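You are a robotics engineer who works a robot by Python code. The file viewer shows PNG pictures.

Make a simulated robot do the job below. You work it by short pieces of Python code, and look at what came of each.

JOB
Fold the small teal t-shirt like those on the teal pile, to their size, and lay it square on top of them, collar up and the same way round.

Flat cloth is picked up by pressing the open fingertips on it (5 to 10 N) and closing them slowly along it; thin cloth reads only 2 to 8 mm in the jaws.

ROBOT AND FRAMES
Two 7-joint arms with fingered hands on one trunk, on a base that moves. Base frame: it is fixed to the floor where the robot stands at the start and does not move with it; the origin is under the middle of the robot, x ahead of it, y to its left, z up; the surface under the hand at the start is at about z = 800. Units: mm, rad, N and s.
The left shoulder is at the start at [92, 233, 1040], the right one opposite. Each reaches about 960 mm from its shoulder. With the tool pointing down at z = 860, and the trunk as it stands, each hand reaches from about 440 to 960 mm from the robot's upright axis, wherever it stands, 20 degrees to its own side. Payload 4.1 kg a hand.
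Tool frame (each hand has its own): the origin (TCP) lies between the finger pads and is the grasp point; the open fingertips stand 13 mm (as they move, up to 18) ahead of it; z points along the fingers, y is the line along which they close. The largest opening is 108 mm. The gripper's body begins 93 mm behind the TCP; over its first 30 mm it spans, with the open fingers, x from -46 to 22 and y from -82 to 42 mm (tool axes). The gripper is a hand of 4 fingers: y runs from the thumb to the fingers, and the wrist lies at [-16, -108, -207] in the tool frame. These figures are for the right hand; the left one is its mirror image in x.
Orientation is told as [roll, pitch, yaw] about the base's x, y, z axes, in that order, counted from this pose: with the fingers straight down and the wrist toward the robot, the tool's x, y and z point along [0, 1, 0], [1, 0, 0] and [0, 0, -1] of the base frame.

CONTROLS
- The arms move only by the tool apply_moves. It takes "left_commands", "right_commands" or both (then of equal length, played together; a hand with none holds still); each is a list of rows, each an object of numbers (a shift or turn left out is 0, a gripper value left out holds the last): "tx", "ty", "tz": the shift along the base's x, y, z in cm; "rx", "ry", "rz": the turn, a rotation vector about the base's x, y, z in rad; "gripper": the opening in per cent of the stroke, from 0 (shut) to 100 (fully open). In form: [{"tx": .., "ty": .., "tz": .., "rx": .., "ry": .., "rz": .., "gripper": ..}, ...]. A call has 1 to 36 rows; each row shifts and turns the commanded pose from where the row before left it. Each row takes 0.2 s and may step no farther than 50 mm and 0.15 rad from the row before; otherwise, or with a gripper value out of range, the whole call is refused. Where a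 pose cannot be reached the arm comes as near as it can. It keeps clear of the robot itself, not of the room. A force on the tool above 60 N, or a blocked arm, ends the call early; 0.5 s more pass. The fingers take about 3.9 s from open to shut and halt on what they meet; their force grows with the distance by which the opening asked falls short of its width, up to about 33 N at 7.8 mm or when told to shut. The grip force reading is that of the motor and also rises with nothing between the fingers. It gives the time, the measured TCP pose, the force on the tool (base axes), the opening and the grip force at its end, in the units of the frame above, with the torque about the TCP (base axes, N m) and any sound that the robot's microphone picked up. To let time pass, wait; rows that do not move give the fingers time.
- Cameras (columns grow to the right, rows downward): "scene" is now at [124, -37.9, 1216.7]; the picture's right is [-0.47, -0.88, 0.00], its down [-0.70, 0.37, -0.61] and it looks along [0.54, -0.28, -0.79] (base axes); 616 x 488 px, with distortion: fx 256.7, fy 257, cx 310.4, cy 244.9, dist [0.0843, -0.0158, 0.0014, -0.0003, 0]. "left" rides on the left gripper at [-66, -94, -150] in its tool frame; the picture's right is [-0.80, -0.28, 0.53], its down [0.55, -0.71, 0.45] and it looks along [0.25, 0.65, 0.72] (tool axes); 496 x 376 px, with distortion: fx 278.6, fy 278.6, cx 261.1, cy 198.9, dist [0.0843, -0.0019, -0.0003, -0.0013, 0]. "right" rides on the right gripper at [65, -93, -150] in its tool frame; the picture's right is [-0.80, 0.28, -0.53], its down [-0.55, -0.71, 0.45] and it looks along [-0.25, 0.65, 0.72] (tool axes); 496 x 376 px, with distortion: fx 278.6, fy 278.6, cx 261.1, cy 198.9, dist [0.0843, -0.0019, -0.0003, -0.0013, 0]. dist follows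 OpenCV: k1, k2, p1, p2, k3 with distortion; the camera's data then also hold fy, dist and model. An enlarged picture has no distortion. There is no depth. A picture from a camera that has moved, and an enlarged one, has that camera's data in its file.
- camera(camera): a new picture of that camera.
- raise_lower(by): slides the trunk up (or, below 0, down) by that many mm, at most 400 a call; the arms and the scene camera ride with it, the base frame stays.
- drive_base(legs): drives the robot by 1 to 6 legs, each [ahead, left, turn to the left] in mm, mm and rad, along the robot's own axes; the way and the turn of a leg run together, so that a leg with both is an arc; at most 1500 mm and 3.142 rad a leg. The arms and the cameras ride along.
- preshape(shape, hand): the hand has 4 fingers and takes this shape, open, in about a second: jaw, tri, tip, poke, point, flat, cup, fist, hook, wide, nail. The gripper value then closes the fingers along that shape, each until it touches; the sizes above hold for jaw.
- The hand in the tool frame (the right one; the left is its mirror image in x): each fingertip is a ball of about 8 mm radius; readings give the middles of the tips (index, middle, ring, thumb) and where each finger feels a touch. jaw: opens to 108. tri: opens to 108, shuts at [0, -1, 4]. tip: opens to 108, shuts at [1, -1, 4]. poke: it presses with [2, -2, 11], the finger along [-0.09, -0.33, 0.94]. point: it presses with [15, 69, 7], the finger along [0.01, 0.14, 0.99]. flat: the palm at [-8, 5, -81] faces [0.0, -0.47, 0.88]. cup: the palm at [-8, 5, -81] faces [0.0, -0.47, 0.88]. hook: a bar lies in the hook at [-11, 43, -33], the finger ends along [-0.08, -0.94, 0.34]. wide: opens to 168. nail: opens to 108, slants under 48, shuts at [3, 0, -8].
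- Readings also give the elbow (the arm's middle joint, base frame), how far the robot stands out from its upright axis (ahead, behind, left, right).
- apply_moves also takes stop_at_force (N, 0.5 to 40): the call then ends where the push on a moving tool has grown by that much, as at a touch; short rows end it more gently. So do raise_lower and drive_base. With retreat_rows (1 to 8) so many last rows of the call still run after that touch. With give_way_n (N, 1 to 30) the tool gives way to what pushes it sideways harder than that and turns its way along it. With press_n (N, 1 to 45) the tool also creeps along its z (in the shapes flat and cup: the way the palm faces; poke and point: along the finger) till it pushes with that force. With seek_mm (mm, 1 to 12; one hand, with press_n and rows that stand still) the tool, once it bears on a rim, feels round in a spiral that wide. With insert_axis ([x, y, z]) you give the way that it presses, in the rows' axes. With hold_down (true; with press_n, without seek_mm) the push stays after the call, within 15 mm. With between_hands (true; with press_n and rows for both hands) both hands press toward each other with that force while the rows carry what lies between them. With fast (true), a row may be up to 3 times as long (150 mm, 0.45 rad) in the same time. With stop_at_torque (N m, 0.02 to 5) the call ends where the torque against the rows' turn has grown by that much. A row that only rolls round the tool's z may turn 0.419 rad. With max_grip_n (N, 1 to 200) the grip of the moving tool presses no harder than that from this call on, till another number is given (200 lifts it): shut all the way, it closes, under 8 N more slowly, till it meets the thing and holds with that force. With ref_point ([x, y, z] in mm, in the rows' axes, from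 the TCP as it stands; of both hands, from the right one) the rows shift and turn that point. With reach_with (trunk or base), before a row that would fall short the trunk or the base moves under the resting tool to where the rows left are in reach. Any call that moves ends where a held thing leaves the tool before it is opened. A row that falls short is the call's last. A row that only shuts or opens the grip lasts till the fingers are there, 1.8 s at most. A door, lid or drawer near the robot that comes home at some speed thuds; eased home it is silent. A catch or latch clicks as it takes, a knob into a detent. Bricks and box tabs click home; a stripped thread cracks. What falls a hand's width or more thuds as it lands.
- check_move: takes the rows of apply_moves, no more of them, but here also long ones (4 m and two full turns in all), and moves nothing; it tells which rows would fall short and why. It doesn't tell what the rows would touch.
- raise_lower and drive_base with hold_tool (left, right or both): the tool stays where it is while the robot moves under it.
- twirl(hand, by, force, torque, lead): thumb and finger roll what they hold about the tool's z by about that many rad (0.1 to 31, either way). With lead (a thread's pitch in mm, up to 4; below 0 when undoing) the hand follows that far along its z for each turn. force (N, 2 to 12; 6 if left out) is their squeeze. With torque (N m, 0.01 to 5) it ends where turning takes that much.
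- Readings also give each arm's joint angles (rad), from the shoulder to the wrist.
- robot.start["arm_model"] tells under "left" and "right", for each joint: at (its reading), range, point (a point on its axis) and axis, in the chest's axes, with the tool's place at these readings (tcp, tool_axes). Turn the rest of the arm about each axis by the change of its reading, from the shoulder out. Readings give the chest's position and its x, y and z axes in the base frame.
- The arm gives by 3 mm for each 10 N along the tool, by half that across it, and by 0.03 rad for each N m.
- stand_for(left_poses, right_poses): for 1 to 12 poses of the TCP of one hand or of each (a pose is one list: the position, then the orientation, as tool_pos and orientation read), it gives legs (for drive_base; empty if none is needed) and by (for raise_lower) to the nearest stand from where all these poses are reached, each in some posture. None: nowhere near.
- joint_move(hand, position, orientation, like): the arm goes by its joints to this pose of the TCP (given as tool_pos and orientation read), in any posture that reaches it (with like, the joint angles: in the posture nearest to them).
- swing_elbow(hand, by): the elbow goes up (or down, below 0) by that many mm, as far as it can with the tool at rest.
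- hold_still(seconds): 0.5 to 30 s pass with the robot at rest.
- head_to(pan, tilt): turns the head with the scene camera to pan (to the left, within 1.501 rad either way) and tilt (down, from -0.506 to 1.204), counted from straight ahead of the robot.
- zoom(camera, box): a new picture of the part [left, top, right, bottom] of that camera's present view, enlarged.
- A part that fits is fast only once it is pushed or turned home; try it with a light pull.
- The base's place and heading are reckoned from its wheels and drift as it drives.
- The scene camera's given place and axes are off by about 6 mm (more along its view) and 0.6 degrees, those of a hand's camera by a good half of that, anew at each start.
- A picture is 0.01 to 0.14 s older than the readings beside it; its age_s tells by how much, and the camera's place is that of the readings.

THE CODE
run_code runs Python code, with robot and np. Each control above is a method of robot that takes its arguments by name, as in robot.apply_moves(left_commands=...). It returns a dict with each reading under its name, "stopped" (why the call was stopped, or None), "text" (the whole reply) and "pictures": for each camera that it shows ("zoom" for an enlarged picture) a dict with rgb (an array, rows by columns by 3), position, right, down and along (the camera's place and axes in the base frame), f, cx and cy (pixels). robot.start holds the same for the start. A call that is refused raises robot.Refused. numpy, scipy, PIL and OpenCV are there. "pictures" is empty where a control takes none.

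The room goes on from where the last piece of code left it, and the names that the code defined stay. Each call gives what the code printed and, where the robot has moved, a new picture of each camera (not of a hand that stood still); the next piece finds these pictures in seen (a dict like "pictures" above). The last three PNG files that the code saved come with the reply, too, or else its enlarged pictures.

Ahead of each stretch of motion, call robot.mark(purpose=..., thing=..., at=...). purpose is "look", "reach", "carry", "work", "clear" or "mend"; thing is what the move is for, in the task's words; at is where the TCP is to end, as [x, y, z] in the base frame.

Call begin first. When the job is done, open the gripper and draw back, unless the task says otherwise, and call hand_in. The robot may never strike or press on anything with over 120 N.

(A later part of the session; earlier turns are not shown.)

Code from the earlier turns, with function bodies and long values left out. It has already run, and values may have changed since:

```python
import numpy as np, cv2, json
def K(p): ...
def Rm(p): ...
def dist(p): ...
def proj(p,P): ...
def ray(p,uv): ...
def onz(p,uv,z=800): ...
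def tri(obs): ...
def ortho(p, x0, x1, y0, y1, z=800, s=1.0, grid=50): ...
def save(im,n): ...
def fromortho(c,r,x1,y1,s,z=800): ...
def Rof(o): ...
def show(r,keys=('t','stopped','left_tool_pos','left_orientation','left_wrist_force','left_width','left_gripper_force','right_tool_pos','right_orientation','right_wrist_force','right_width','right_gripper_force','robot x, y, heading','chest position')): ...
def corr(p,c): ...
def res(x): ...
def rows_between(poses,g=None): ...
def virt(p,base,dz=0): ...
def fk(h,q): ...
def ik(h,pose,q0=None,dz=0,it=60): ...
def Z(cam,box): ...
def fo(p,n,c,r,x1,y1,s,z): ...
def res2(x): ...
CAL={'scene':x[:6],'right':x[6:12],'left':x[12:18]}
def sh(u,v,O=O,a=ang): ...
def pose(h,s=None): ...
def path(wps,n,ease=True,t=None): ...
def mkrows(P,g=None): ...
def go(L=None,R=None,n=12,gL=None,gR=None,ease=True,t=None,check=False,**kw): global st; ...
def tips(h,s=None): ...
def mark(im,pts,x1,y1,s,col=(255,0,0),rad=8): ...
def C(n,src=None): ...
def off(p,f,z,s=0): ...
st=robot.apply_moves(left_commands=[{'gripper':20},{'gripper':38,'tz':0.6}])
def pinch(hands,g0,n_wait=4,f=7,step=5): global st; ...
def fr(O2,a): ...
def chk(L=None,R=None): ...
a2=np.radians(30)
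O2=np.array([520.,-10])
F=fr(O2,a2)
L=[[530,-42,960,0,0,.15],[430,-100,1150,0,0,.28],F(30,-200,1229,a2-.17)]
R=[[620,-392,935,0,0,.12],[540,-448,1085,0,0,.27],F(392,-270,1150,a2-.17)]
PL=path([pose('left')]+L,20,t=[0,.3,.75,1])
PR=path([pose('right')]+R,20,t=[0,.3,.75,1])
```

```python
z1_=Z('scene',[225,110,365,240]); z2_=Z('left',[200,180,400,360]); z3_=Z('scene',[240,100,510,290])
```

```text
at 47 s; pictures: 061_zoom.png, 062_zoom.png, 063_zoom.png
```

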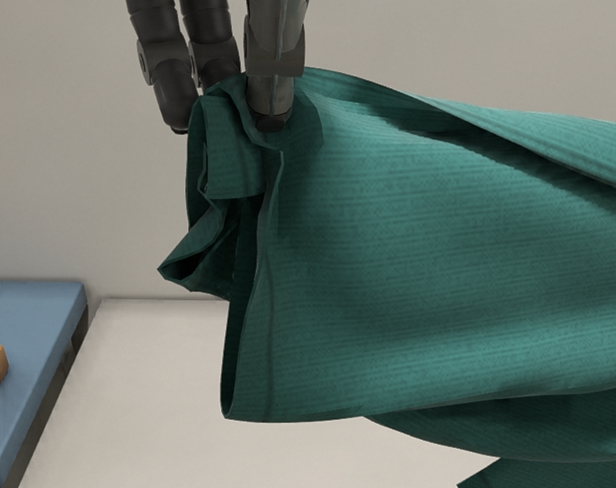

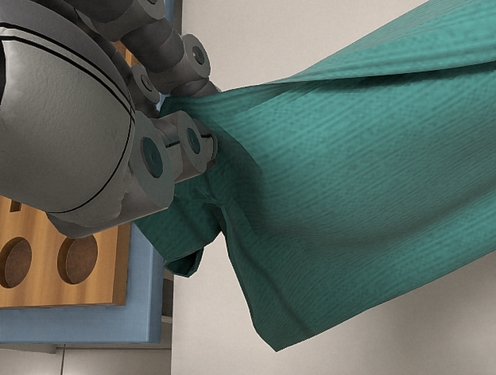

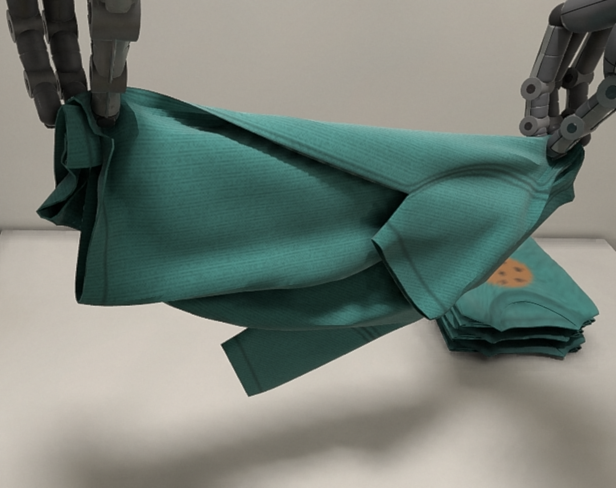

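```python
sc=C('scene'); pl,pr=pose('left'),pose('right')
n=np.cross(pr[:3]-pl[:3],[0,0,1]); n/=np.linalg.norm(n)
for k,uv in dict(farcuff1=(345,260),farcuff2=(335,240),nearcuff1=(424,226),nearcuff2=(401,195),backloop=(274,221)).items():
    d=ray(sc,uv);o=sc['position']; print(k,np.round(o+d*((pl[:3]-o)@n)/(d@n)))
print(tri([(sc,np.array([424.,226])),(C('right'),np.array([22.,276]))]))
y=np.radians(-20)
L=[[745,-20,1170,0,0,-.1],[630,35,985,0,0,y],[655,25,835,0,0,y]]
R=[[700,-355,1125,0,0,-.1],[520,-290,945,0,0,y],[550,-300,826,0,0,y]]
chk(L,R)
```

```text
farcuff1 [ 400. -245.  950.]
farcuff2 [ 390. -219. 1017.]
nearcuff1 [ 460. -419.  994.]
nearcuff2 [ 432. -339. 1091.]
backloop [ 353. -111. 1093.]
(array([ 400.22675198, -388.70520001, 1040.10640429]), [array([1.5, 1. ]), array([ 1.1, -4.7])])
every row is in reach
at 47 s; pictures: scene
```

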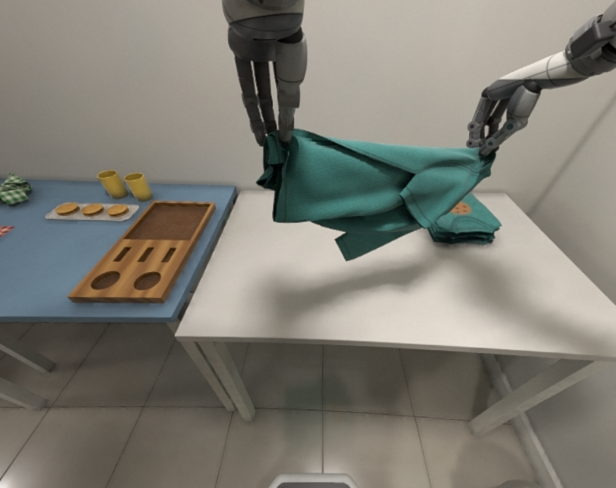

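```python
robot.mark(purpose='mend',thing='small teal t-shirt: lay it down to free the bunched hem',at=[530,-288,935])
L=[[580,-70,1090,0,0,.12],[725,-20,945,0,0,-.1],[675,-5,850,0,0,-.2],[655,0,830,0,0,-.25]]
R=[[620,-395,1135,0,0,.12],[710,-332,1090,0,0,-.1],[615,-308,1005,0,0,-.2],[530,-288,935,0,0,-.3]]
t=[0,.28,.55,.8,1]
PL=path([pose('left')]+L,24,t=t);PR=path([pose('right')]+R,24,t=t); print(np.round(np.linalg.norm(PL[:,:3]-PR[:,:3],axis=1)),np.round(np.linalg.norm(np.diff(PL[:,:3],axis=0),axis=1)).max())
go(L,R,n=24,t=t,check=True)
go(L,R,n=24,t=t)
z_=Z('scene',[220,150,460,340])
```

```text
[376. 373. 366. 356. 347. 339. 334. 331. 330. 331. 333. 337. 341. 344.
 347. 349. 350. 349. 347. 343. 339. 336. 333. 332. 331.] 46.0
every row is in reach
t 52.7
stopped None
left_tool_pos [655.2, 2.1, 829.5]
left_orientation [0.002, 0.005, -0.248]
left_wrist_force [1.3, -1.2, 1.1]
left_width 2.7
left_gripper_force 33.1
right_tool_pos [529.4, -287.4, 934.5]
right_orientation [-0.002, -0.004, -0.3]
right_wrist_force [1.8, -0.7, 0.9]
right_width 0.0
right_gripper_force 33.2
robot x, y, heading [-119.8, -175.9, 0.003]
chest position [-112.6, -175.0, 1139.2]
at 53 s; pictures: scene, right, left, 068_zoom.png
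```

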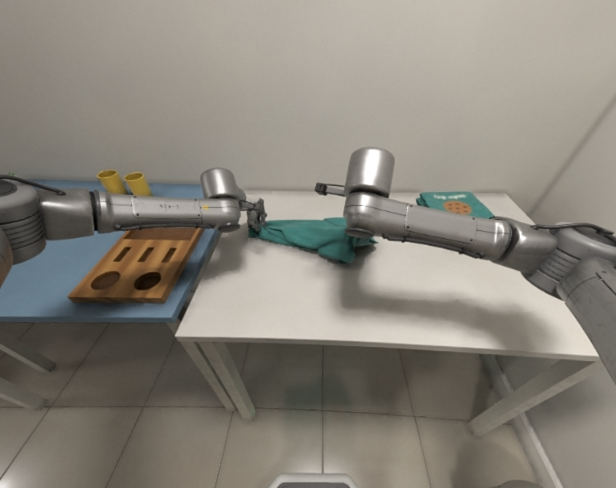

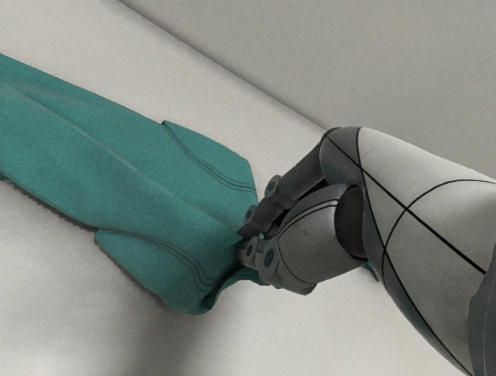

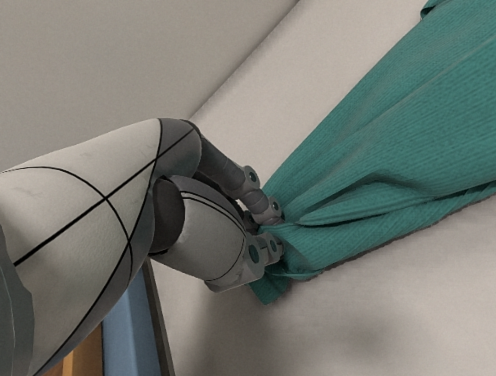

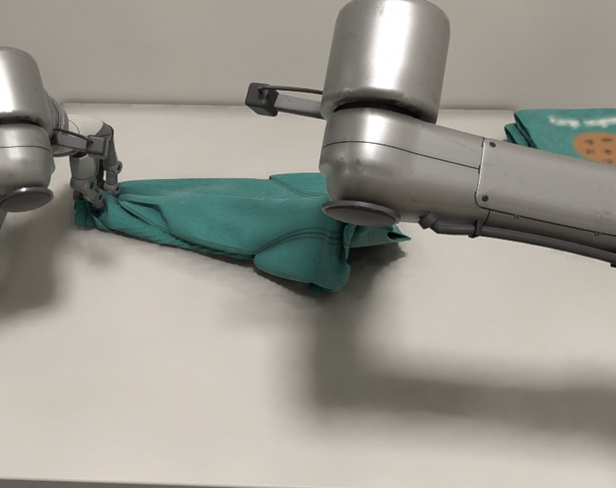

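```python
z1_=Z('scene',[295,200,398,282]); z2_=Z('right',[70,90,330,330])
save(np.hstack([ortho(C('right'),400,850,-450,50,z=803,s=1.3),ortho(corr(z_,CAL['scene']),400,850,-450,50,z=803,s=1.3)]),'a.png'); save(z1_['rgb'],'b.png'); save(z2_['rgb'],'c.png')
```

```text
at 53 s; pictures: a.png, b.png, c.png
```

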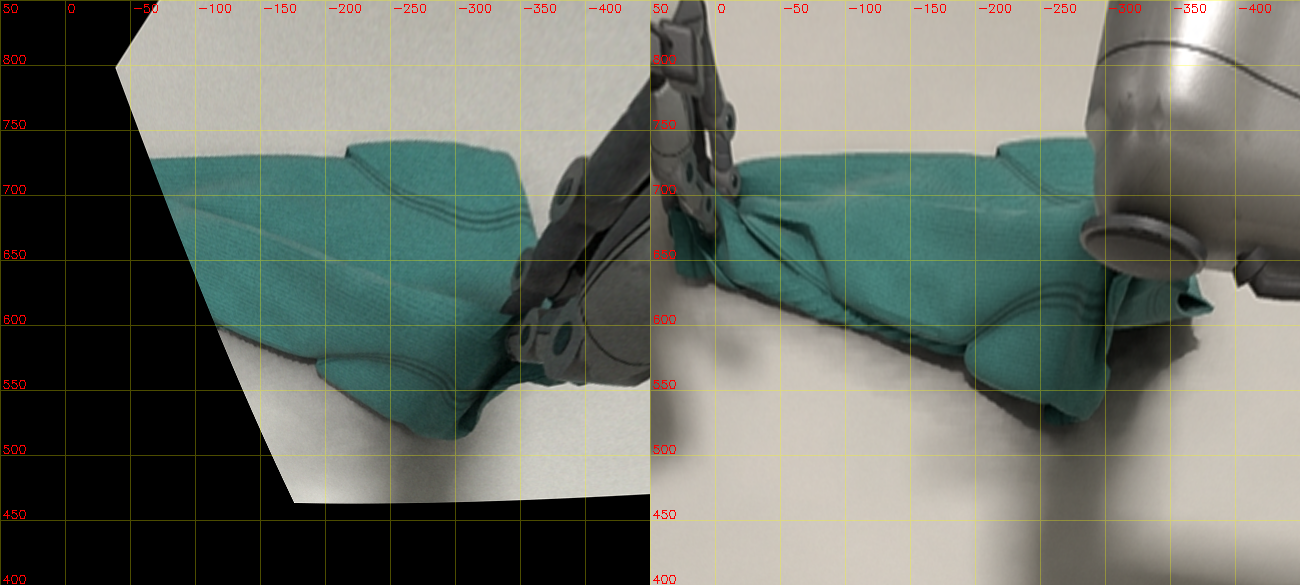

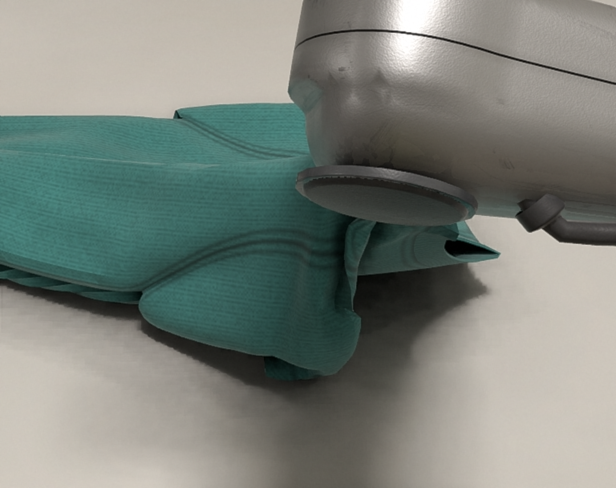

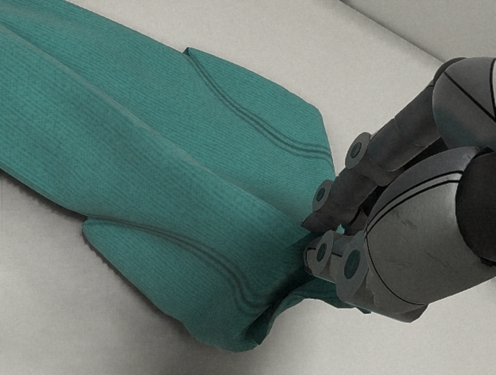

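```python
go(None,[[535,-296,880,0,0,-.3],[540,-305,826,0,0,-.3]],n=7)
st=robot.apply_moves(left_commands=[{'gripper':22},{'gripper':40,'tz':0.8}],right_commands=[{'gripper':22},{'gripper':40,'tz':0.8}])
robot.mark(purpose='mend',thing='small teal t-shirt: move toward its two shoulders',at=[640,-420,940])
go([[645,0,890,0,0,-.2],[560,-70,940,0,0,0]],[[545,-312,885,0,0,-.2],[640,-440,940,0,0,.5]],n=10,gL=42,gR=42,t=[0,.35,1])
z_=Z('scene',[225,190,425,348])
```

```text
t 55.0
stopped None
left_tool_pos [655.2, 2.0, 829.8]
left_orientation [0.002, 0.005, -0.248]
left_wrist_force [1.3, -1.2, 1.0]
left_width 2.7
left_gripper_force 32.0
right_tool_pos [540.2, -304.8, 826.3]
right_orientation [-0.002, -0.002, -0.3]
right_wrist_force [0.0, 1.1, 0.6]
right_width 0.0
right_gripper_force 32.8
robot x, y, heading [-119.8, -175.9, 0.003]
chest position [-112.8, -175.2, 1138.0]
Traceback (most recent call last):
  File "code27", line 5, in <module>
    go([[645,0,890,0,0,-.2],[560,-70,940,0,0,0]],[[545,-312,885,0,0,-.2],[640,-440,940,0,0,.5]],n=10,gL=42,gR=42,t=[0,.35,1])
    ~~^^^^^^^^^^^^^^^^^^^^^^^^^^^^^^^^^^^^^^^^^^^^^^^^^^^^^^^^^^^^^^^^^^^^^^^^^^^^^^^^^^^^^^^^^^^^^^^^^^^^^^^^^^^^^^^^^^^^^^^
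  File "code12", line 24, in go
    st=robot.apply_moves(**a,**kw); show(st); return st
Refused: row 7 steps farther than a row can; nothing moved
at 57 s; pictures: scene, right, left
```

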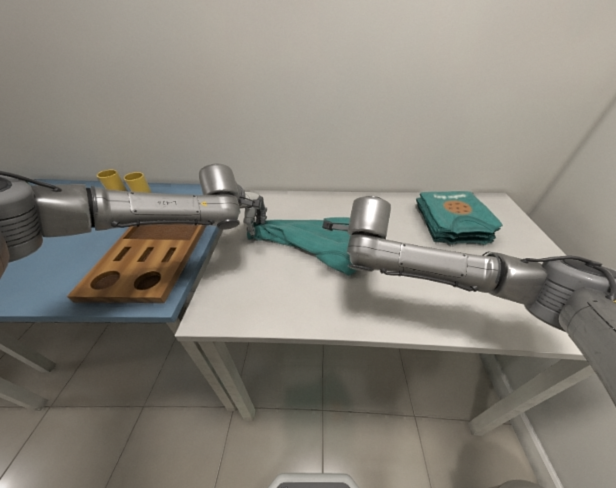

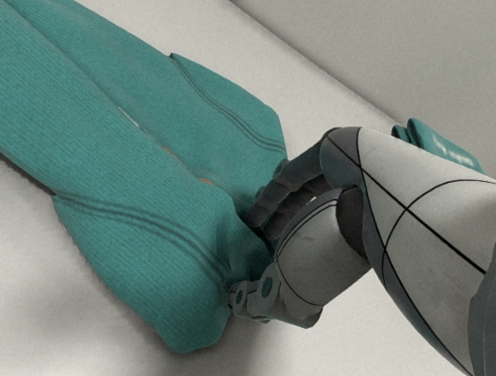

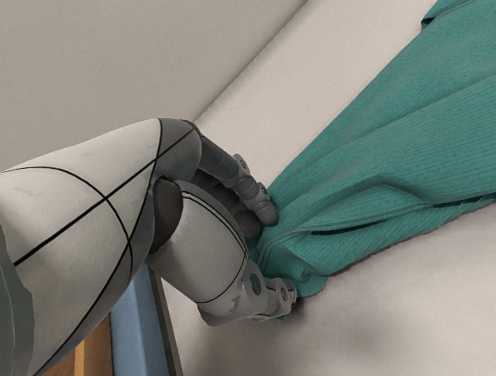

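```python
def okrows(rows):
    return all(np.linalg.norm([r['tx'],r['ty'],r['tz']])<4.85 and np.linalg.norm([r['rx'],r['ry'],r['rz']])<.146 for r in rows)
def go(L=None,R=None,n=12,gL=None,gR=None,ease=True,t=None,check=False,**kw):
    global st
    while True:
        a={}
        if L is not None: a['left_commands']=mkrows(path([pose('left')]+list(L),n,ease,t),gL)
        if R is not None: a['right_commands']=mkrows(path([pose('right')]+list(R),n,ease,t),gR)
        if all(okrows(v) for v in a.values()): break
        n+=1
    if check: print(n,'\n'.join(l for l in robot.check_move(**a)['text'].split('\n') if 'fingertips at' not in l)); return
    st=robot.apply_moves(**a,**kw); show(st); return st
go([[645,0,890,0,0,-.2],[560,-70,940,0,0,0]],[[545,-312,885,0,0,-.2],[640,-440,940,0,0,.5]],n=10,gL=42,gR=42,t=[0,.35,1])
z_=Z('scene',[225,190,425,348])
```

```text
t 60.4
stopped None
left_tool_pos [559.8, -71.4, 940.0]
left_orientation [0.0, -0.002, -0.002]
left_wrist_force [-0.5, -1.6, -1.2]
left_width 44.7
left_gripper_force 0.1
right_tool_pos [639.0, -440.2, 939.0]
right_orientation [0.005, 0.0, 0.503]
right_wrist_force [-0.2, 0.1, 1.3]
right_width 44.7
right_gripper_force 0.1
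robot x, y, heading [-119.8, -175.9, 0.003]
chest position [-112.7, -176.1, 1138.4]
at 60 s; pictures: scene, right, left, 077_zoom.png
```

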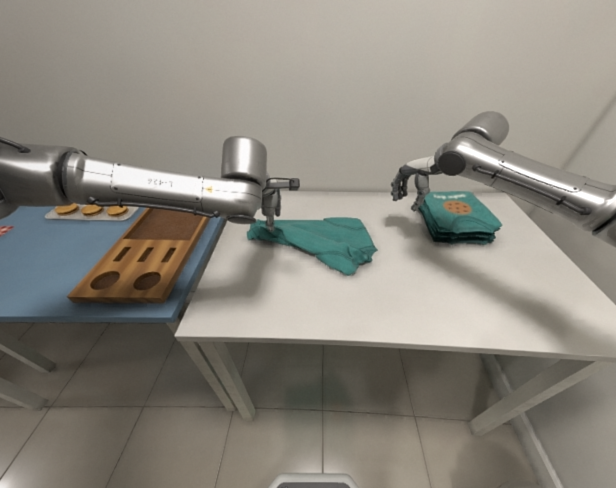

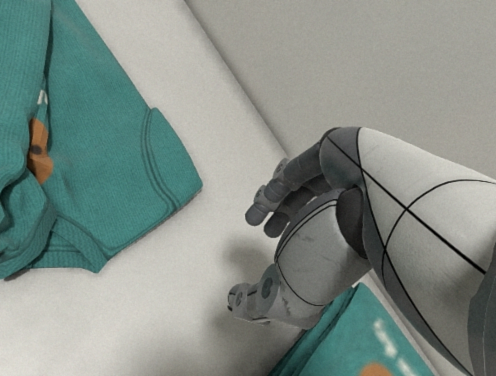

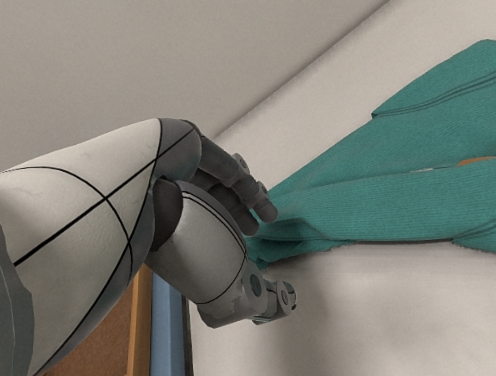

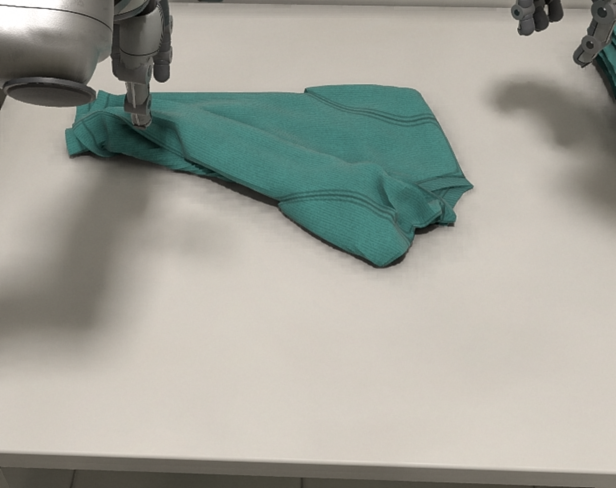

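```python
zs=Z('scene',[300,205,403,287]); zr=Z('right',[0,90,230,310])
zsc=corr(zs,CAL['scene'])
save(np.hstack([ortho(zsc,430,770,-400,-170,z=804,s=2.6),ortho(corr(zr,CAL['right']),430,770,-400,-170,z=804,s=2.6)]),'a.png'); save(cv2.resize(zs['rgb'],None,fx=2,fy=2,interpolation=cv2.INTER_CUBIC),'b.png')
```

```text
at 60 s; pictures: a.png, b.png
```

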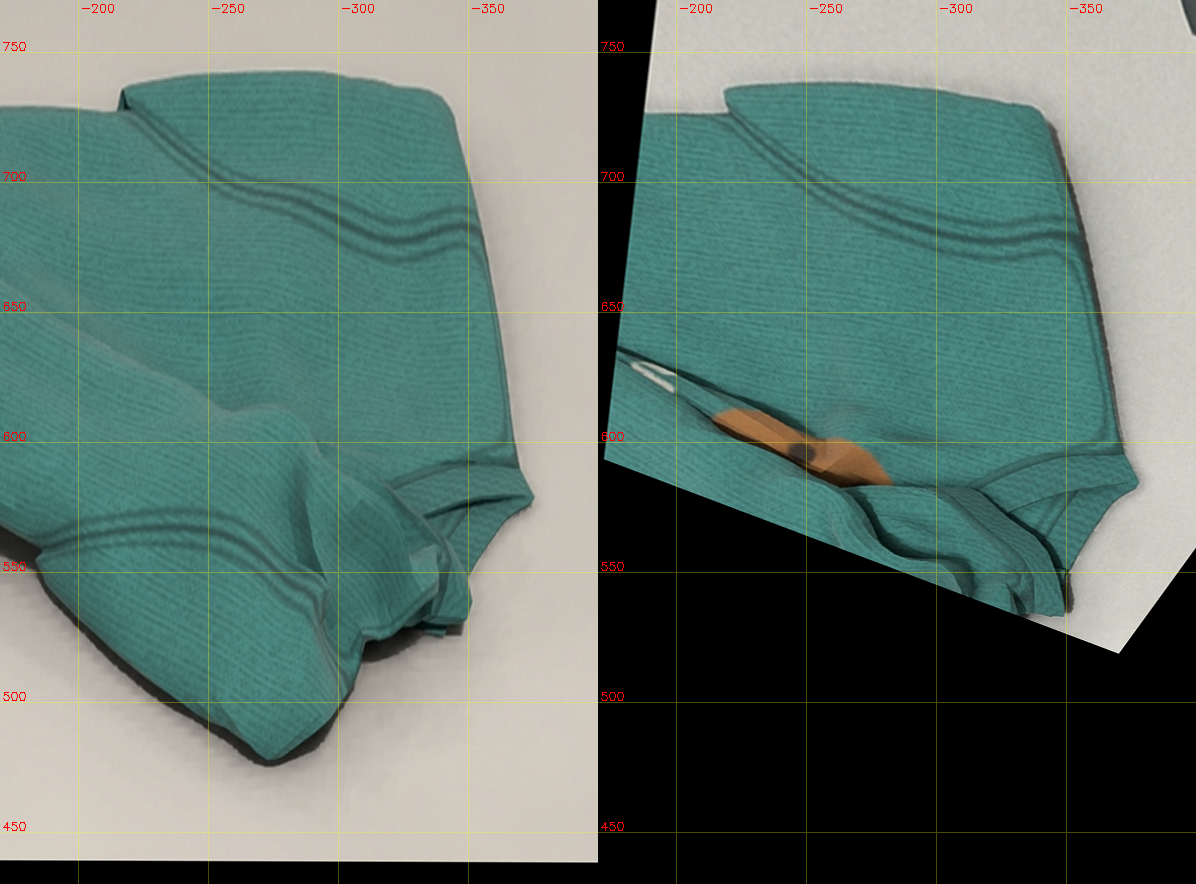

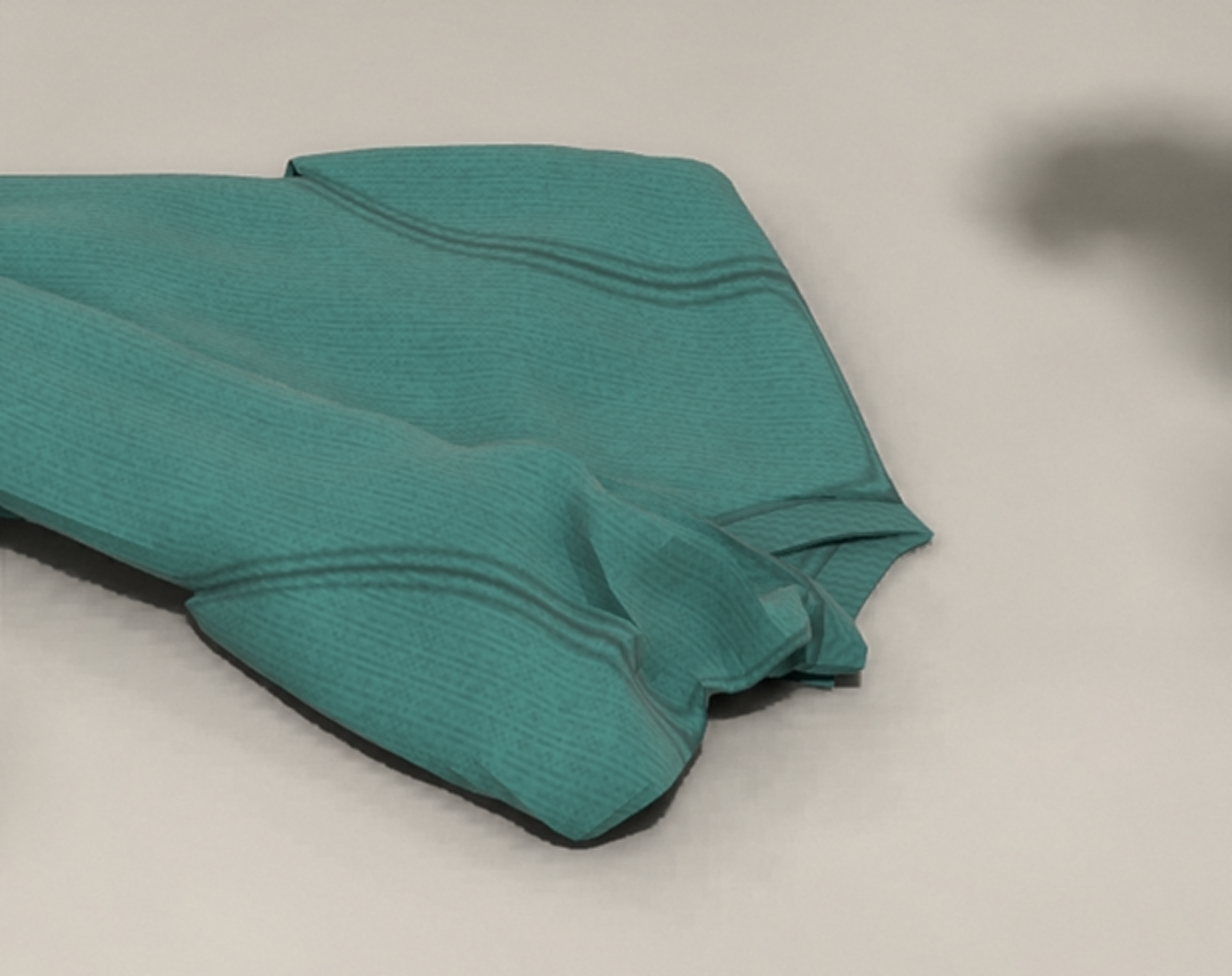

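```python
robot.mark(purpose='mend',thing='small teal t-shirt: pinch its far shoulder',at=[648,-345,814])
yR=np.radians(97)
R=[[645,-365,880,0,0,1.5],[648,-345,845,0,0,yR],[648,-345,820,0,0,yR]]
L=[[505,-135,925,0,0,.2],[490,-160,920,0,0,.3],[487,-165,920,0,0,.32]]
go(L,R,n=10,t=[0,.6,.85,1],check=True)
go(L,R,n=10,t=[0,.6,.85,1])
pinch(['right'],42,n_wait=6,f=7)
z_=Z('right',[140,150,340,340]); z1_=Z('left',[260,100,496,330])
```

```text
16 every row is in reach
t 64.5
stopped None
left_tool_pos [487.1, -165.0, 919.9]
left_orientation [0.0, -0.002, 0.323]
left_wrist_force [-2.0, -0.3, 0.0]
left_width 44.7
left_gripper_force 0.1
right_tool_pos [648.5, -345.8, 821.5]
right_orientation [-0.002, 0.003, 1.688]
right_wrist_force [-1.0, 0.7, -0.3]
right_width 44.7
right_gripper_force 0.1
robot x, y, heading [-119.8, -175.9, 0.003]
chest position [-112.3, -176.1, 1142.8]
t 69.0
stopped None
left_tool_pos [486.5, -164.7, 920.4]
left_orientation [-0.002, -0.002, 0.323]
left_wrist_force [-1.1, -0.1, 0.5]
left_width 44.7
left_gripper_force 0.0
right_tool_pos [648.1, -345.0, 813.9]
right_orientation [-0.002, 0.0, 1.688]
right_wrist_force [-0.7, -1.0, 9.1]
right_width 3.0
right_gripper_force 33.7
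robot x, y, heading [-119.8, -175.9, 0.003]
chest position [-113.6, -175.8, 1142.8]
right [[12.4, 10.2, 4.0], [-9.3, 10.6, 2.4], [-28.1, 5.5, 0.8], [2.2, 1.5, -0.3]]
at 69 s; pictures: scene, right, left, 084_zoom.png, 085_zoom.png
```

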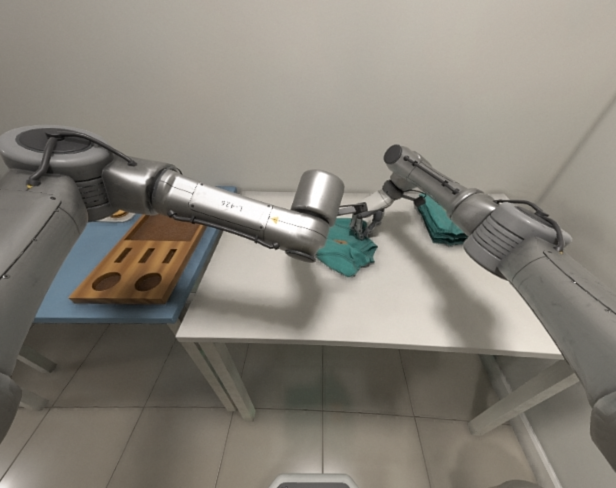

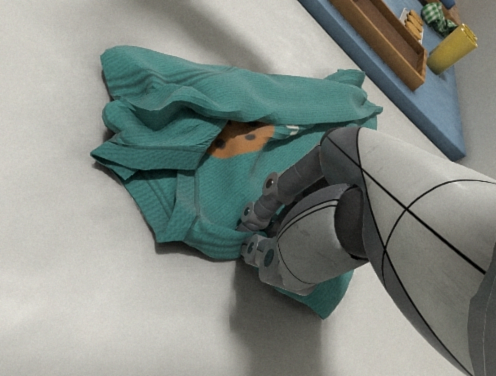

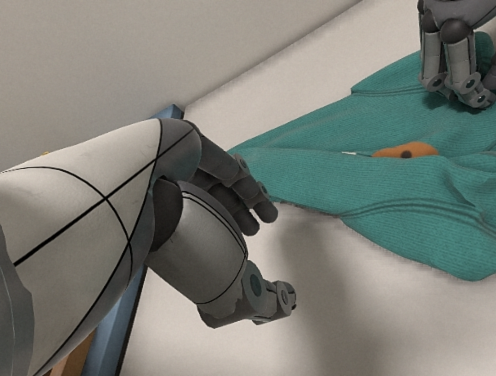

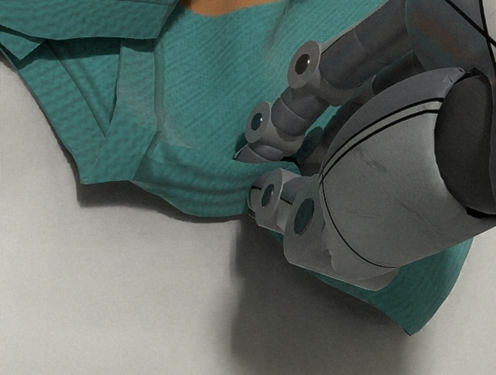

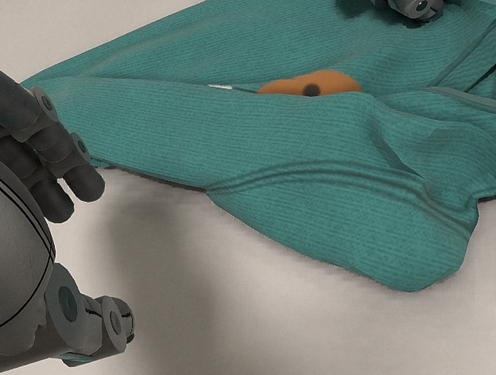

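```python
R=[[665,-362,840,0,0,1.6],[715,-435,848,0,0,1.3]]
go(None,R,n=7,check=True)
go(None,R,n=7)
zs=Z('scene',[300,205,403,287]); zl=Z('left',[300,120,496,330])
save(np.hstack([ortho(corr(zs,CAL['scene']),430,770,-450,-200,z=804,s=2.4),ortho(C('right'),430,770,-450,-200,z=804,s=2.4)]),'a.png'); save(zs['rgb'],'b.png')
```

```text
7 right hand would fall short: row 4, 5, 6 (row 4: the arm is stretched; short by 10.0 mm and 0.035 rad; no clear posture reaches the last pose from here; it does with the base 100.0 mm ahead and 0.0 to the left; it does with the tool turned by [-0.14, -0.506, 0.0] rad about the base axes; with reach_with the robot looks for a place from which the rows are in reach)
t 71.6
stopped None
left_tool_pos [487.0, -165.0, 919.9]
left_orientation [0.0, -0.002, 0.323]
left_wrist_force [0.0, -2.3, 1.0]
left_width 44.7
left_gripper_force 0.0
right_tool_pos [684.7, -386.4, 841.2]
right_orientation [0.002, 0.005, 1.498]
right_wrist_force [-0.8, 0.9, 0.1]
right_width 0.0
right_gripper_force 32.9
robot x, y, heading [-119.8, -175.9, 0.003]
chest position [-112.2, -176.1, 1142.5]
at 72 s; pictures: scene, right, a.png, b.png
```

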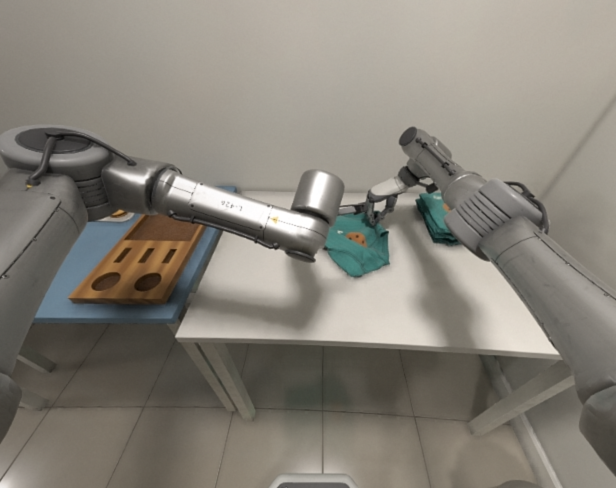

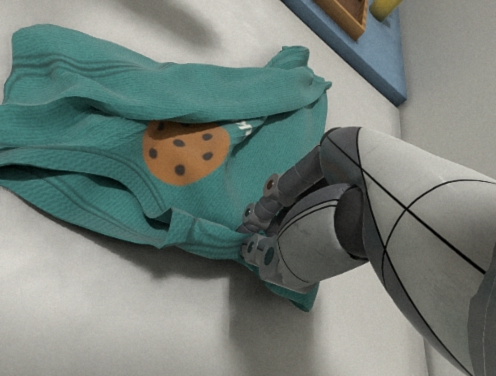

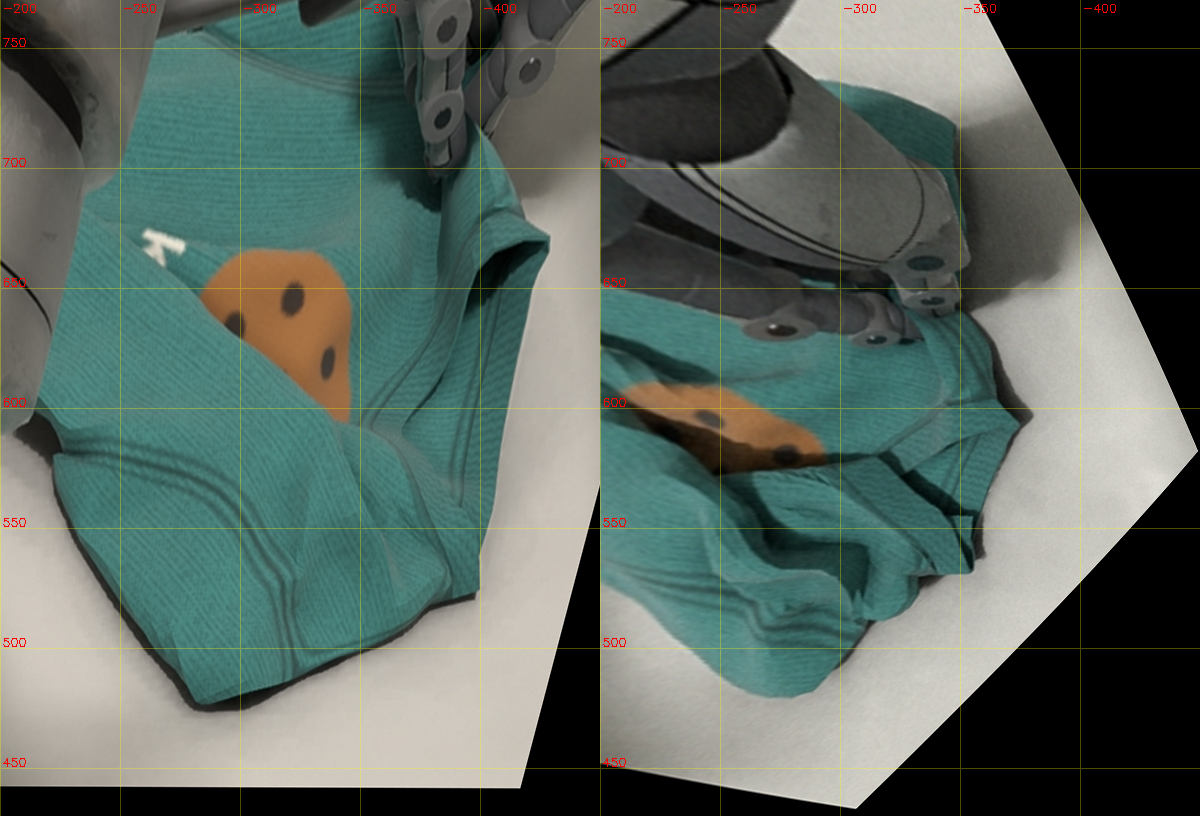

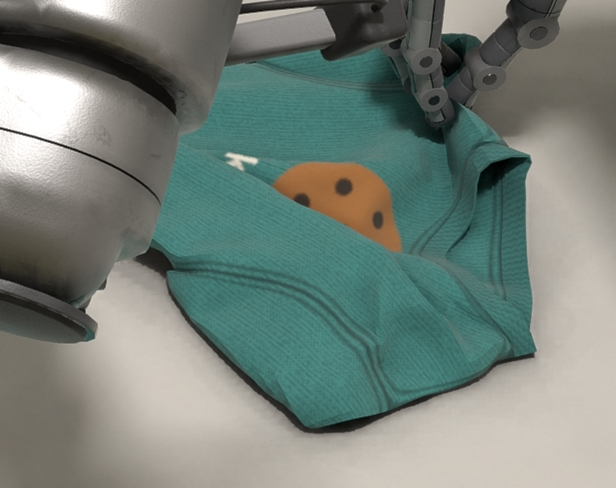

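```python
def go(L=None,R=None,n=12,gL=None,gR=None,ease=True,t=None,check=False,force=False,**kw):
    global st
    while True:
        a={}
        if L is not None: a['left_commands']=mkrows(path([pose('left')]+list(L),n,ease,t),gL)
        if R is not None: a['right_commands']=mkrows(path([pose('right')]+list(R),n,ease,t),gR)
        if all(okrows(v) for v in a.values()): break
        n+=1
    txt='\n'.join(l for l in robot.check_move(**a)['text'].split('\n') if 'fingertips at' not in l)
    if check: print(n,txt); return
    if 'fall short' in txt and not force: raise RuntimeError(txt)
    st=robot.apply_moves(**a,**kw); show(st); return st
robot.mark(purpose='mend',thing='small teal t-shirt: pinch its near shoulder',at=[508,-333,814])
yL=np.radians(22)
go([[503,-305,885,0,0,yL],[508,-333,848,0,0,yL],[508,-333,822,0,0,yL]],None,n=9,gL=38,t=[0,.62,.85,1])
pinch(['left'],38,n_wait=6,f=7)
z_=Z('left',[190,150,390,340])
```

```text
t 74.6
stopped None
left_tool_pos [508.1, -332.1, 821.5]
left_orientation [-0.002, 0.003, 0.384]
left_wrist_force [-1.4, -1.8, 1.5]
left_width 42.9
left_gripper_force 0.0
right_tool_pos [684.9, -386.7, 841.1]
right_orientation [0.002, 0.007, 1.497]
right_wrist_force [1.0, 0.4, -0.2]
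right_width 0.0
right_gripper_force 32.9
robot x, y, heading [-119.8, -175.9, 0.003]
chest position [-112.1, -176.9, 1142.7]
t 80.2
stopped stopped in row 16 (left hand): the held thing left the tool; the commanded pose is now the measured one
left_tool_pos [508.5, -332.2, 814.5]
left_orientation [-0.007, -0.002, 0.384]
left_wrist_force [0.5, -1.2, 6.3]
left_width 0.0
left_gripper_force 0.1
right_tool_pos [684.7, -386.1, 840.8]
right_orientation [0.0, 0.007, 1.497]
right_wrist_force [0.0, -0.3, -0.6]
right_width 0.0
right_gripper_force 32.6
robot x, y, heading [-119.9, -175.8, 0.003]
chest position [-112.6, -176.2, 1142.7]
left [[-10.0, 11.2, 5.6], [10.2, 1.2, 3.0], [27.8, 1.3, 0.0], [-2.9, -0.3, 1.9]]
at 80 s; pictures: scene, left, 095_zoom.png
```

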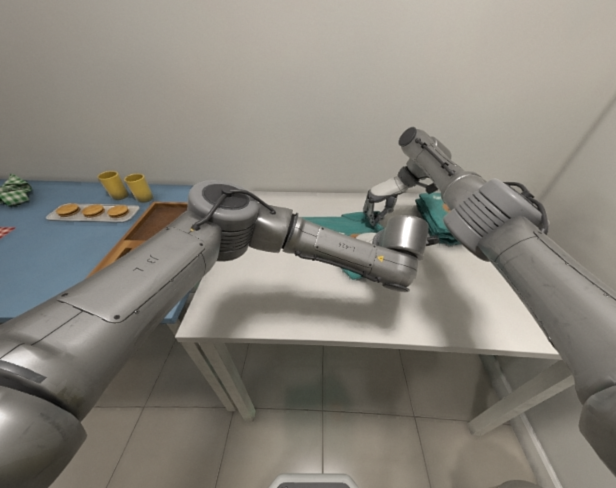

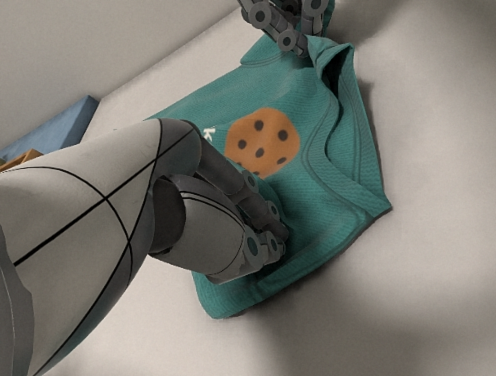

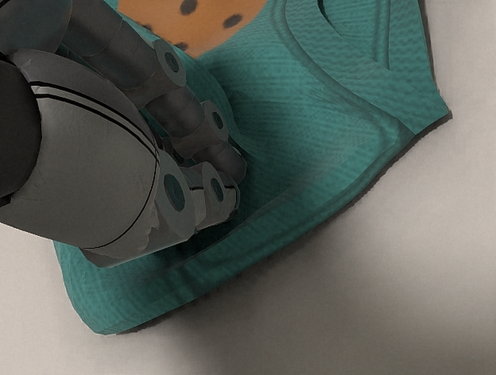

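```python
save(mark(ortho(C('left'),430,660,-440,-240,z=804,s=3),tips('left'),660,-240,3),'a.png')
```

```text
at 80 s; pictures: a.png
```

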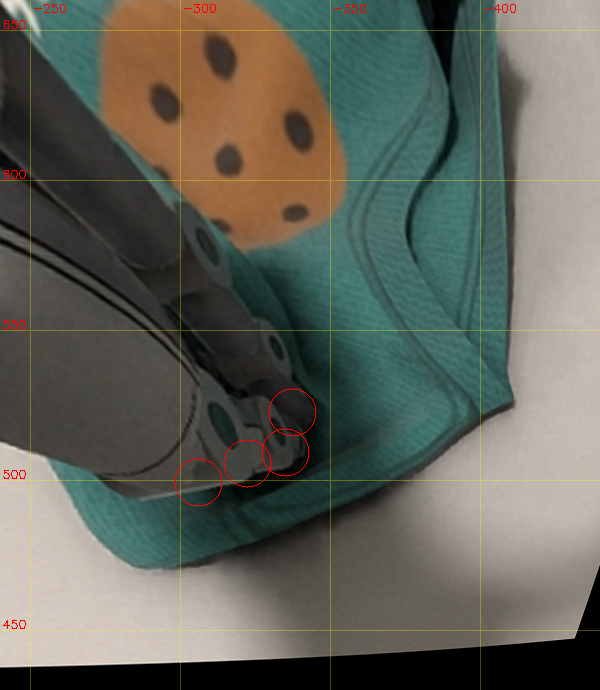

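```python
go([[507,-336,835,0,-.03,yL],[505,-341,835,0,-.06,yL]],None,n=4,gL=[0,15,30,38],ease=False,t=[0,.4,1])
st=robot.apply_moves(left_commands=[{'gripper':38}])
go([[505,-341,821,0,-.06,yL]],None,n=2,ease=False)
print(np.round(tips('left'),1))
pinch(['left'],38,n_wait=6,f=8)
z_=Z('left',[190,150,390,340])
```

```text
t 81.5
stopped None
left_tool_pos [505.1, -341.6, 832.7]
left_orientation [0.004, -0.054, 0.382]
left_wrist_force [-0.4, -1.0, 0.1]
left_width 16.5
left_gripper_force 0.1
right_tool_pos [685.2, -387.0, 841.0]
right_orientation [0.0, 0.007, 1.497]
right_wrist_force [0.8, -0.5, -0.1]
right_width 0.0
right_gripper_force 32.9
robot x, y, heading [-119.8, -175.9, 0.003]
chest position [-112.1, -177.0, 1142.7]
t 83.2
stopped None
left_tool_pos [505.0, -341.6, 820.7]
left_orientation [0.002, -0.061, 0.382]
left_wrist_force [-1.3, -1.7, 1.6]
left_width 39.0
left_gripper_force 0.0
right_tool_pos [685.2, -387.0, 840.8]
right_orientation [0.0, 0.007, 1.497]
right_wrist_force [0.7, -0.5, -0.2]
right_width 0.0
right_gripper_force 32.6
robot x, y, heading [-119.8, -175.9, 0.003]
chest position [-112.1, -177.0, 1142.7]
[[ 534.4 -338.9  818.4]
 [ 526.9 -321.4  818.7]
 [ 522.1 -305.2  822.5]
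 [ 478.  -350.3  816.6]]
t 88.9
stopped None
left_tool_pos [505.7, -340.8, 813.1]
left_orientation [-0.003, -0.07, 0.384]
left_wrist_force [-2.8, 0.6, 9.2]
left_width 4.8
left_gripper_force 32.7
right_tool_pos [683.9, -386.4, 841.7]
right_orientation [0.0, 0.007, 1.497]
right_wrist_force [0.3, -0.9, -0.1]
right_width 0.0
right_gripper_force 32.6
robot x, y, heading [-119.9, -175.9, 0.003]
chest position [-113.7, -176.3, 1142.8]
left [[-8.0, 14.1, 5.0], [10.1, 6.7, 1.2], [27.0, 6.3, 0.0], [-2.6, 3.6, -1.5]]
at 89 s; pictures: scene, left, 103_zoom.png
```

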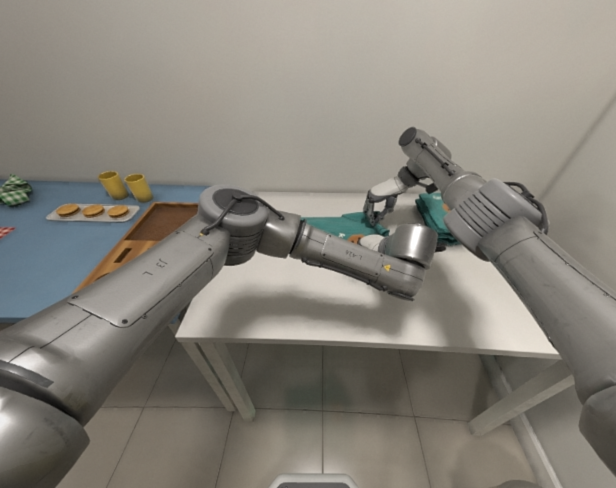

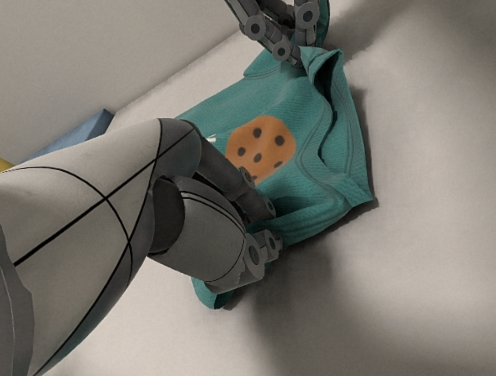

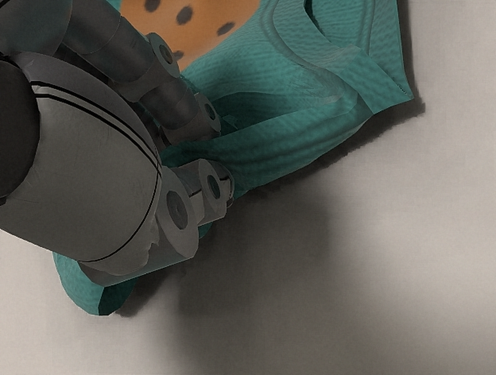

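```python
def pair(cx,cy,z,deg,d,yl,yr,pl=0,pr=0):
    e=np.array([np.cos(np.radians(deg)),np.sin(np.radians(deg))])*d/2
    return [cx-e[0],cy-e[1],z,0,pl,np.radians(yl)],[cx+e[0],cy+e[1],z,0,pr,np.radians(yr)]
W_=[pair(570,-345,900,-25,212,18,75),pair(520,-290,1030,-52,228,8,50),pair(440,-225,1170,-78,234,-4,22),pair(385,-190,1245,-90,236,-10,10)]
L=[w[0] for w in W_];R=[w[1] for w in W_]
robot.mark(purpose='work',thing='small teal t-shirt: hang it by both shoulders to turn it over',at=[385,-308,1245])
go(L,R,n=22,t=[0,.2,.5,.8,1])
```

```text
t 93.8
stopped None
left_tool_pos [384.8, -71.2, 1239.9]
left_orientation [-0.002, 0.012, -0.171]
left_wrist_force [-1.2, -4.7, 0.0]
left_width 4.5
left_gripper_force 33.2
right_tool_pos [381.6, -307.1, 1245.2]
right_orientation [-0.003, 0.0, 0.178]
right_wrist_force [0.5, 2.1, -0.7]
right_width 0.0
right_gripper_force 33.4
robot x, y, heading [-119.8, -175.9, 0.003]
chest position [-114.1, -175.6, 1142.3]
at 94 s; pictures: scene, right, left
```

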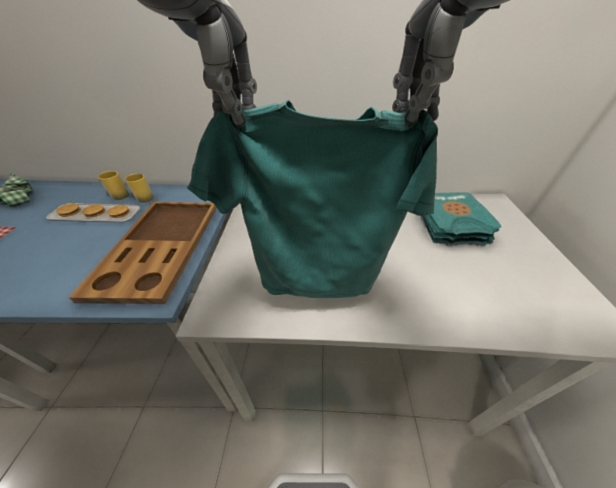

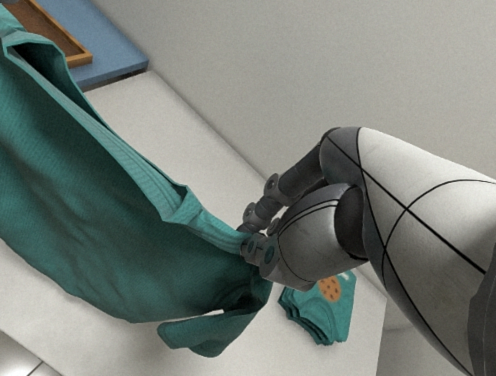

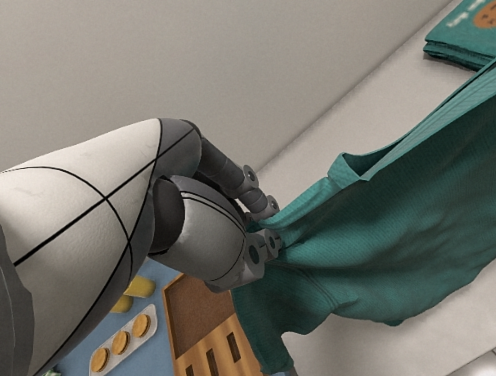

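```python
z1_=Z('scene',[170,85,460,315]); z2_=Z('scene',[245,235,395,330]); z3_=Z('right',[0,150,290,376])
```

```text
at 96 s; pictures: 108_zoom.png, 109_zoom.png, 110_zoom.png
```

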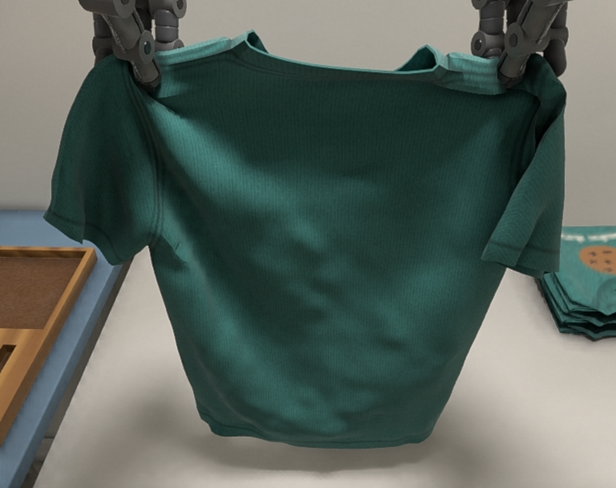

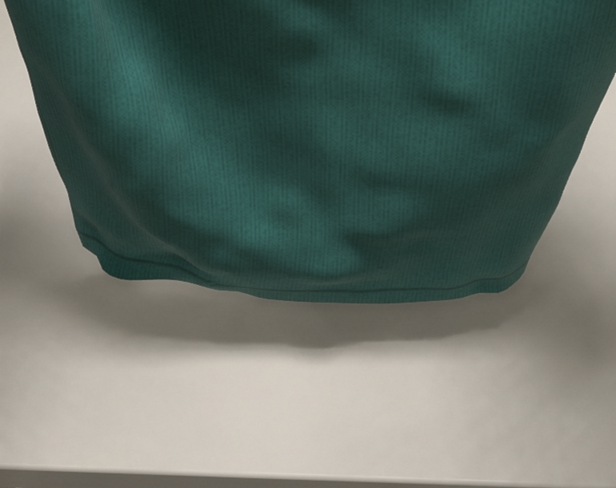

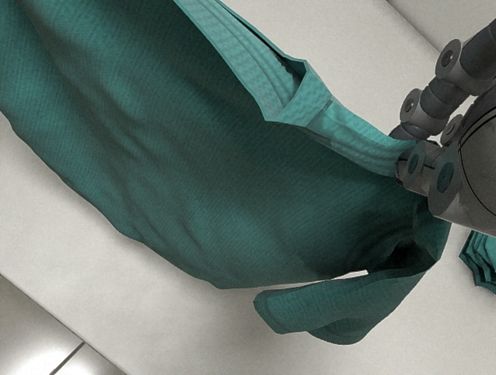

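```python
prof=[(372,1215),(440,1165),(600,1015),(730,885),(785,828)]
W_=[pair(x_,-190,z_,-90,236,-8,8) for x_,z_ in prof]
L=[w[0] for w in W_];R=[w[1] for w in W_]
robot.mark(purpose='work',thing='small teal t-shirt: lay it face down',at=[785,-308,828])
go(L,R,n=26)
z_=Z('scene',[215,170,445,350])
```

```text
t 101.5
stopped None
left_tool_pos [788.0, -72.7, 827.2]
left_orientation [0.007, 0.0, -0.143]
left_wrist_force [-2.6, -4.5, -0.7]
left_width 4.5
left_gripper_force 33.3
right_tool_pos [787.1, -307.8, 828.1]
right_orientation [0.002, 0.002, 0.136]
right_wrist_force [-1.3, 3.9, 0.1]
right_width 0.0
right_gripper_force 33.1
robot x, y, heading [-119.9, -175.9, 0.003]
chest position [-111.5, -175.5, 1140.7]
at 102 s; pictures: scene, right, left, 113_zoom.png
```

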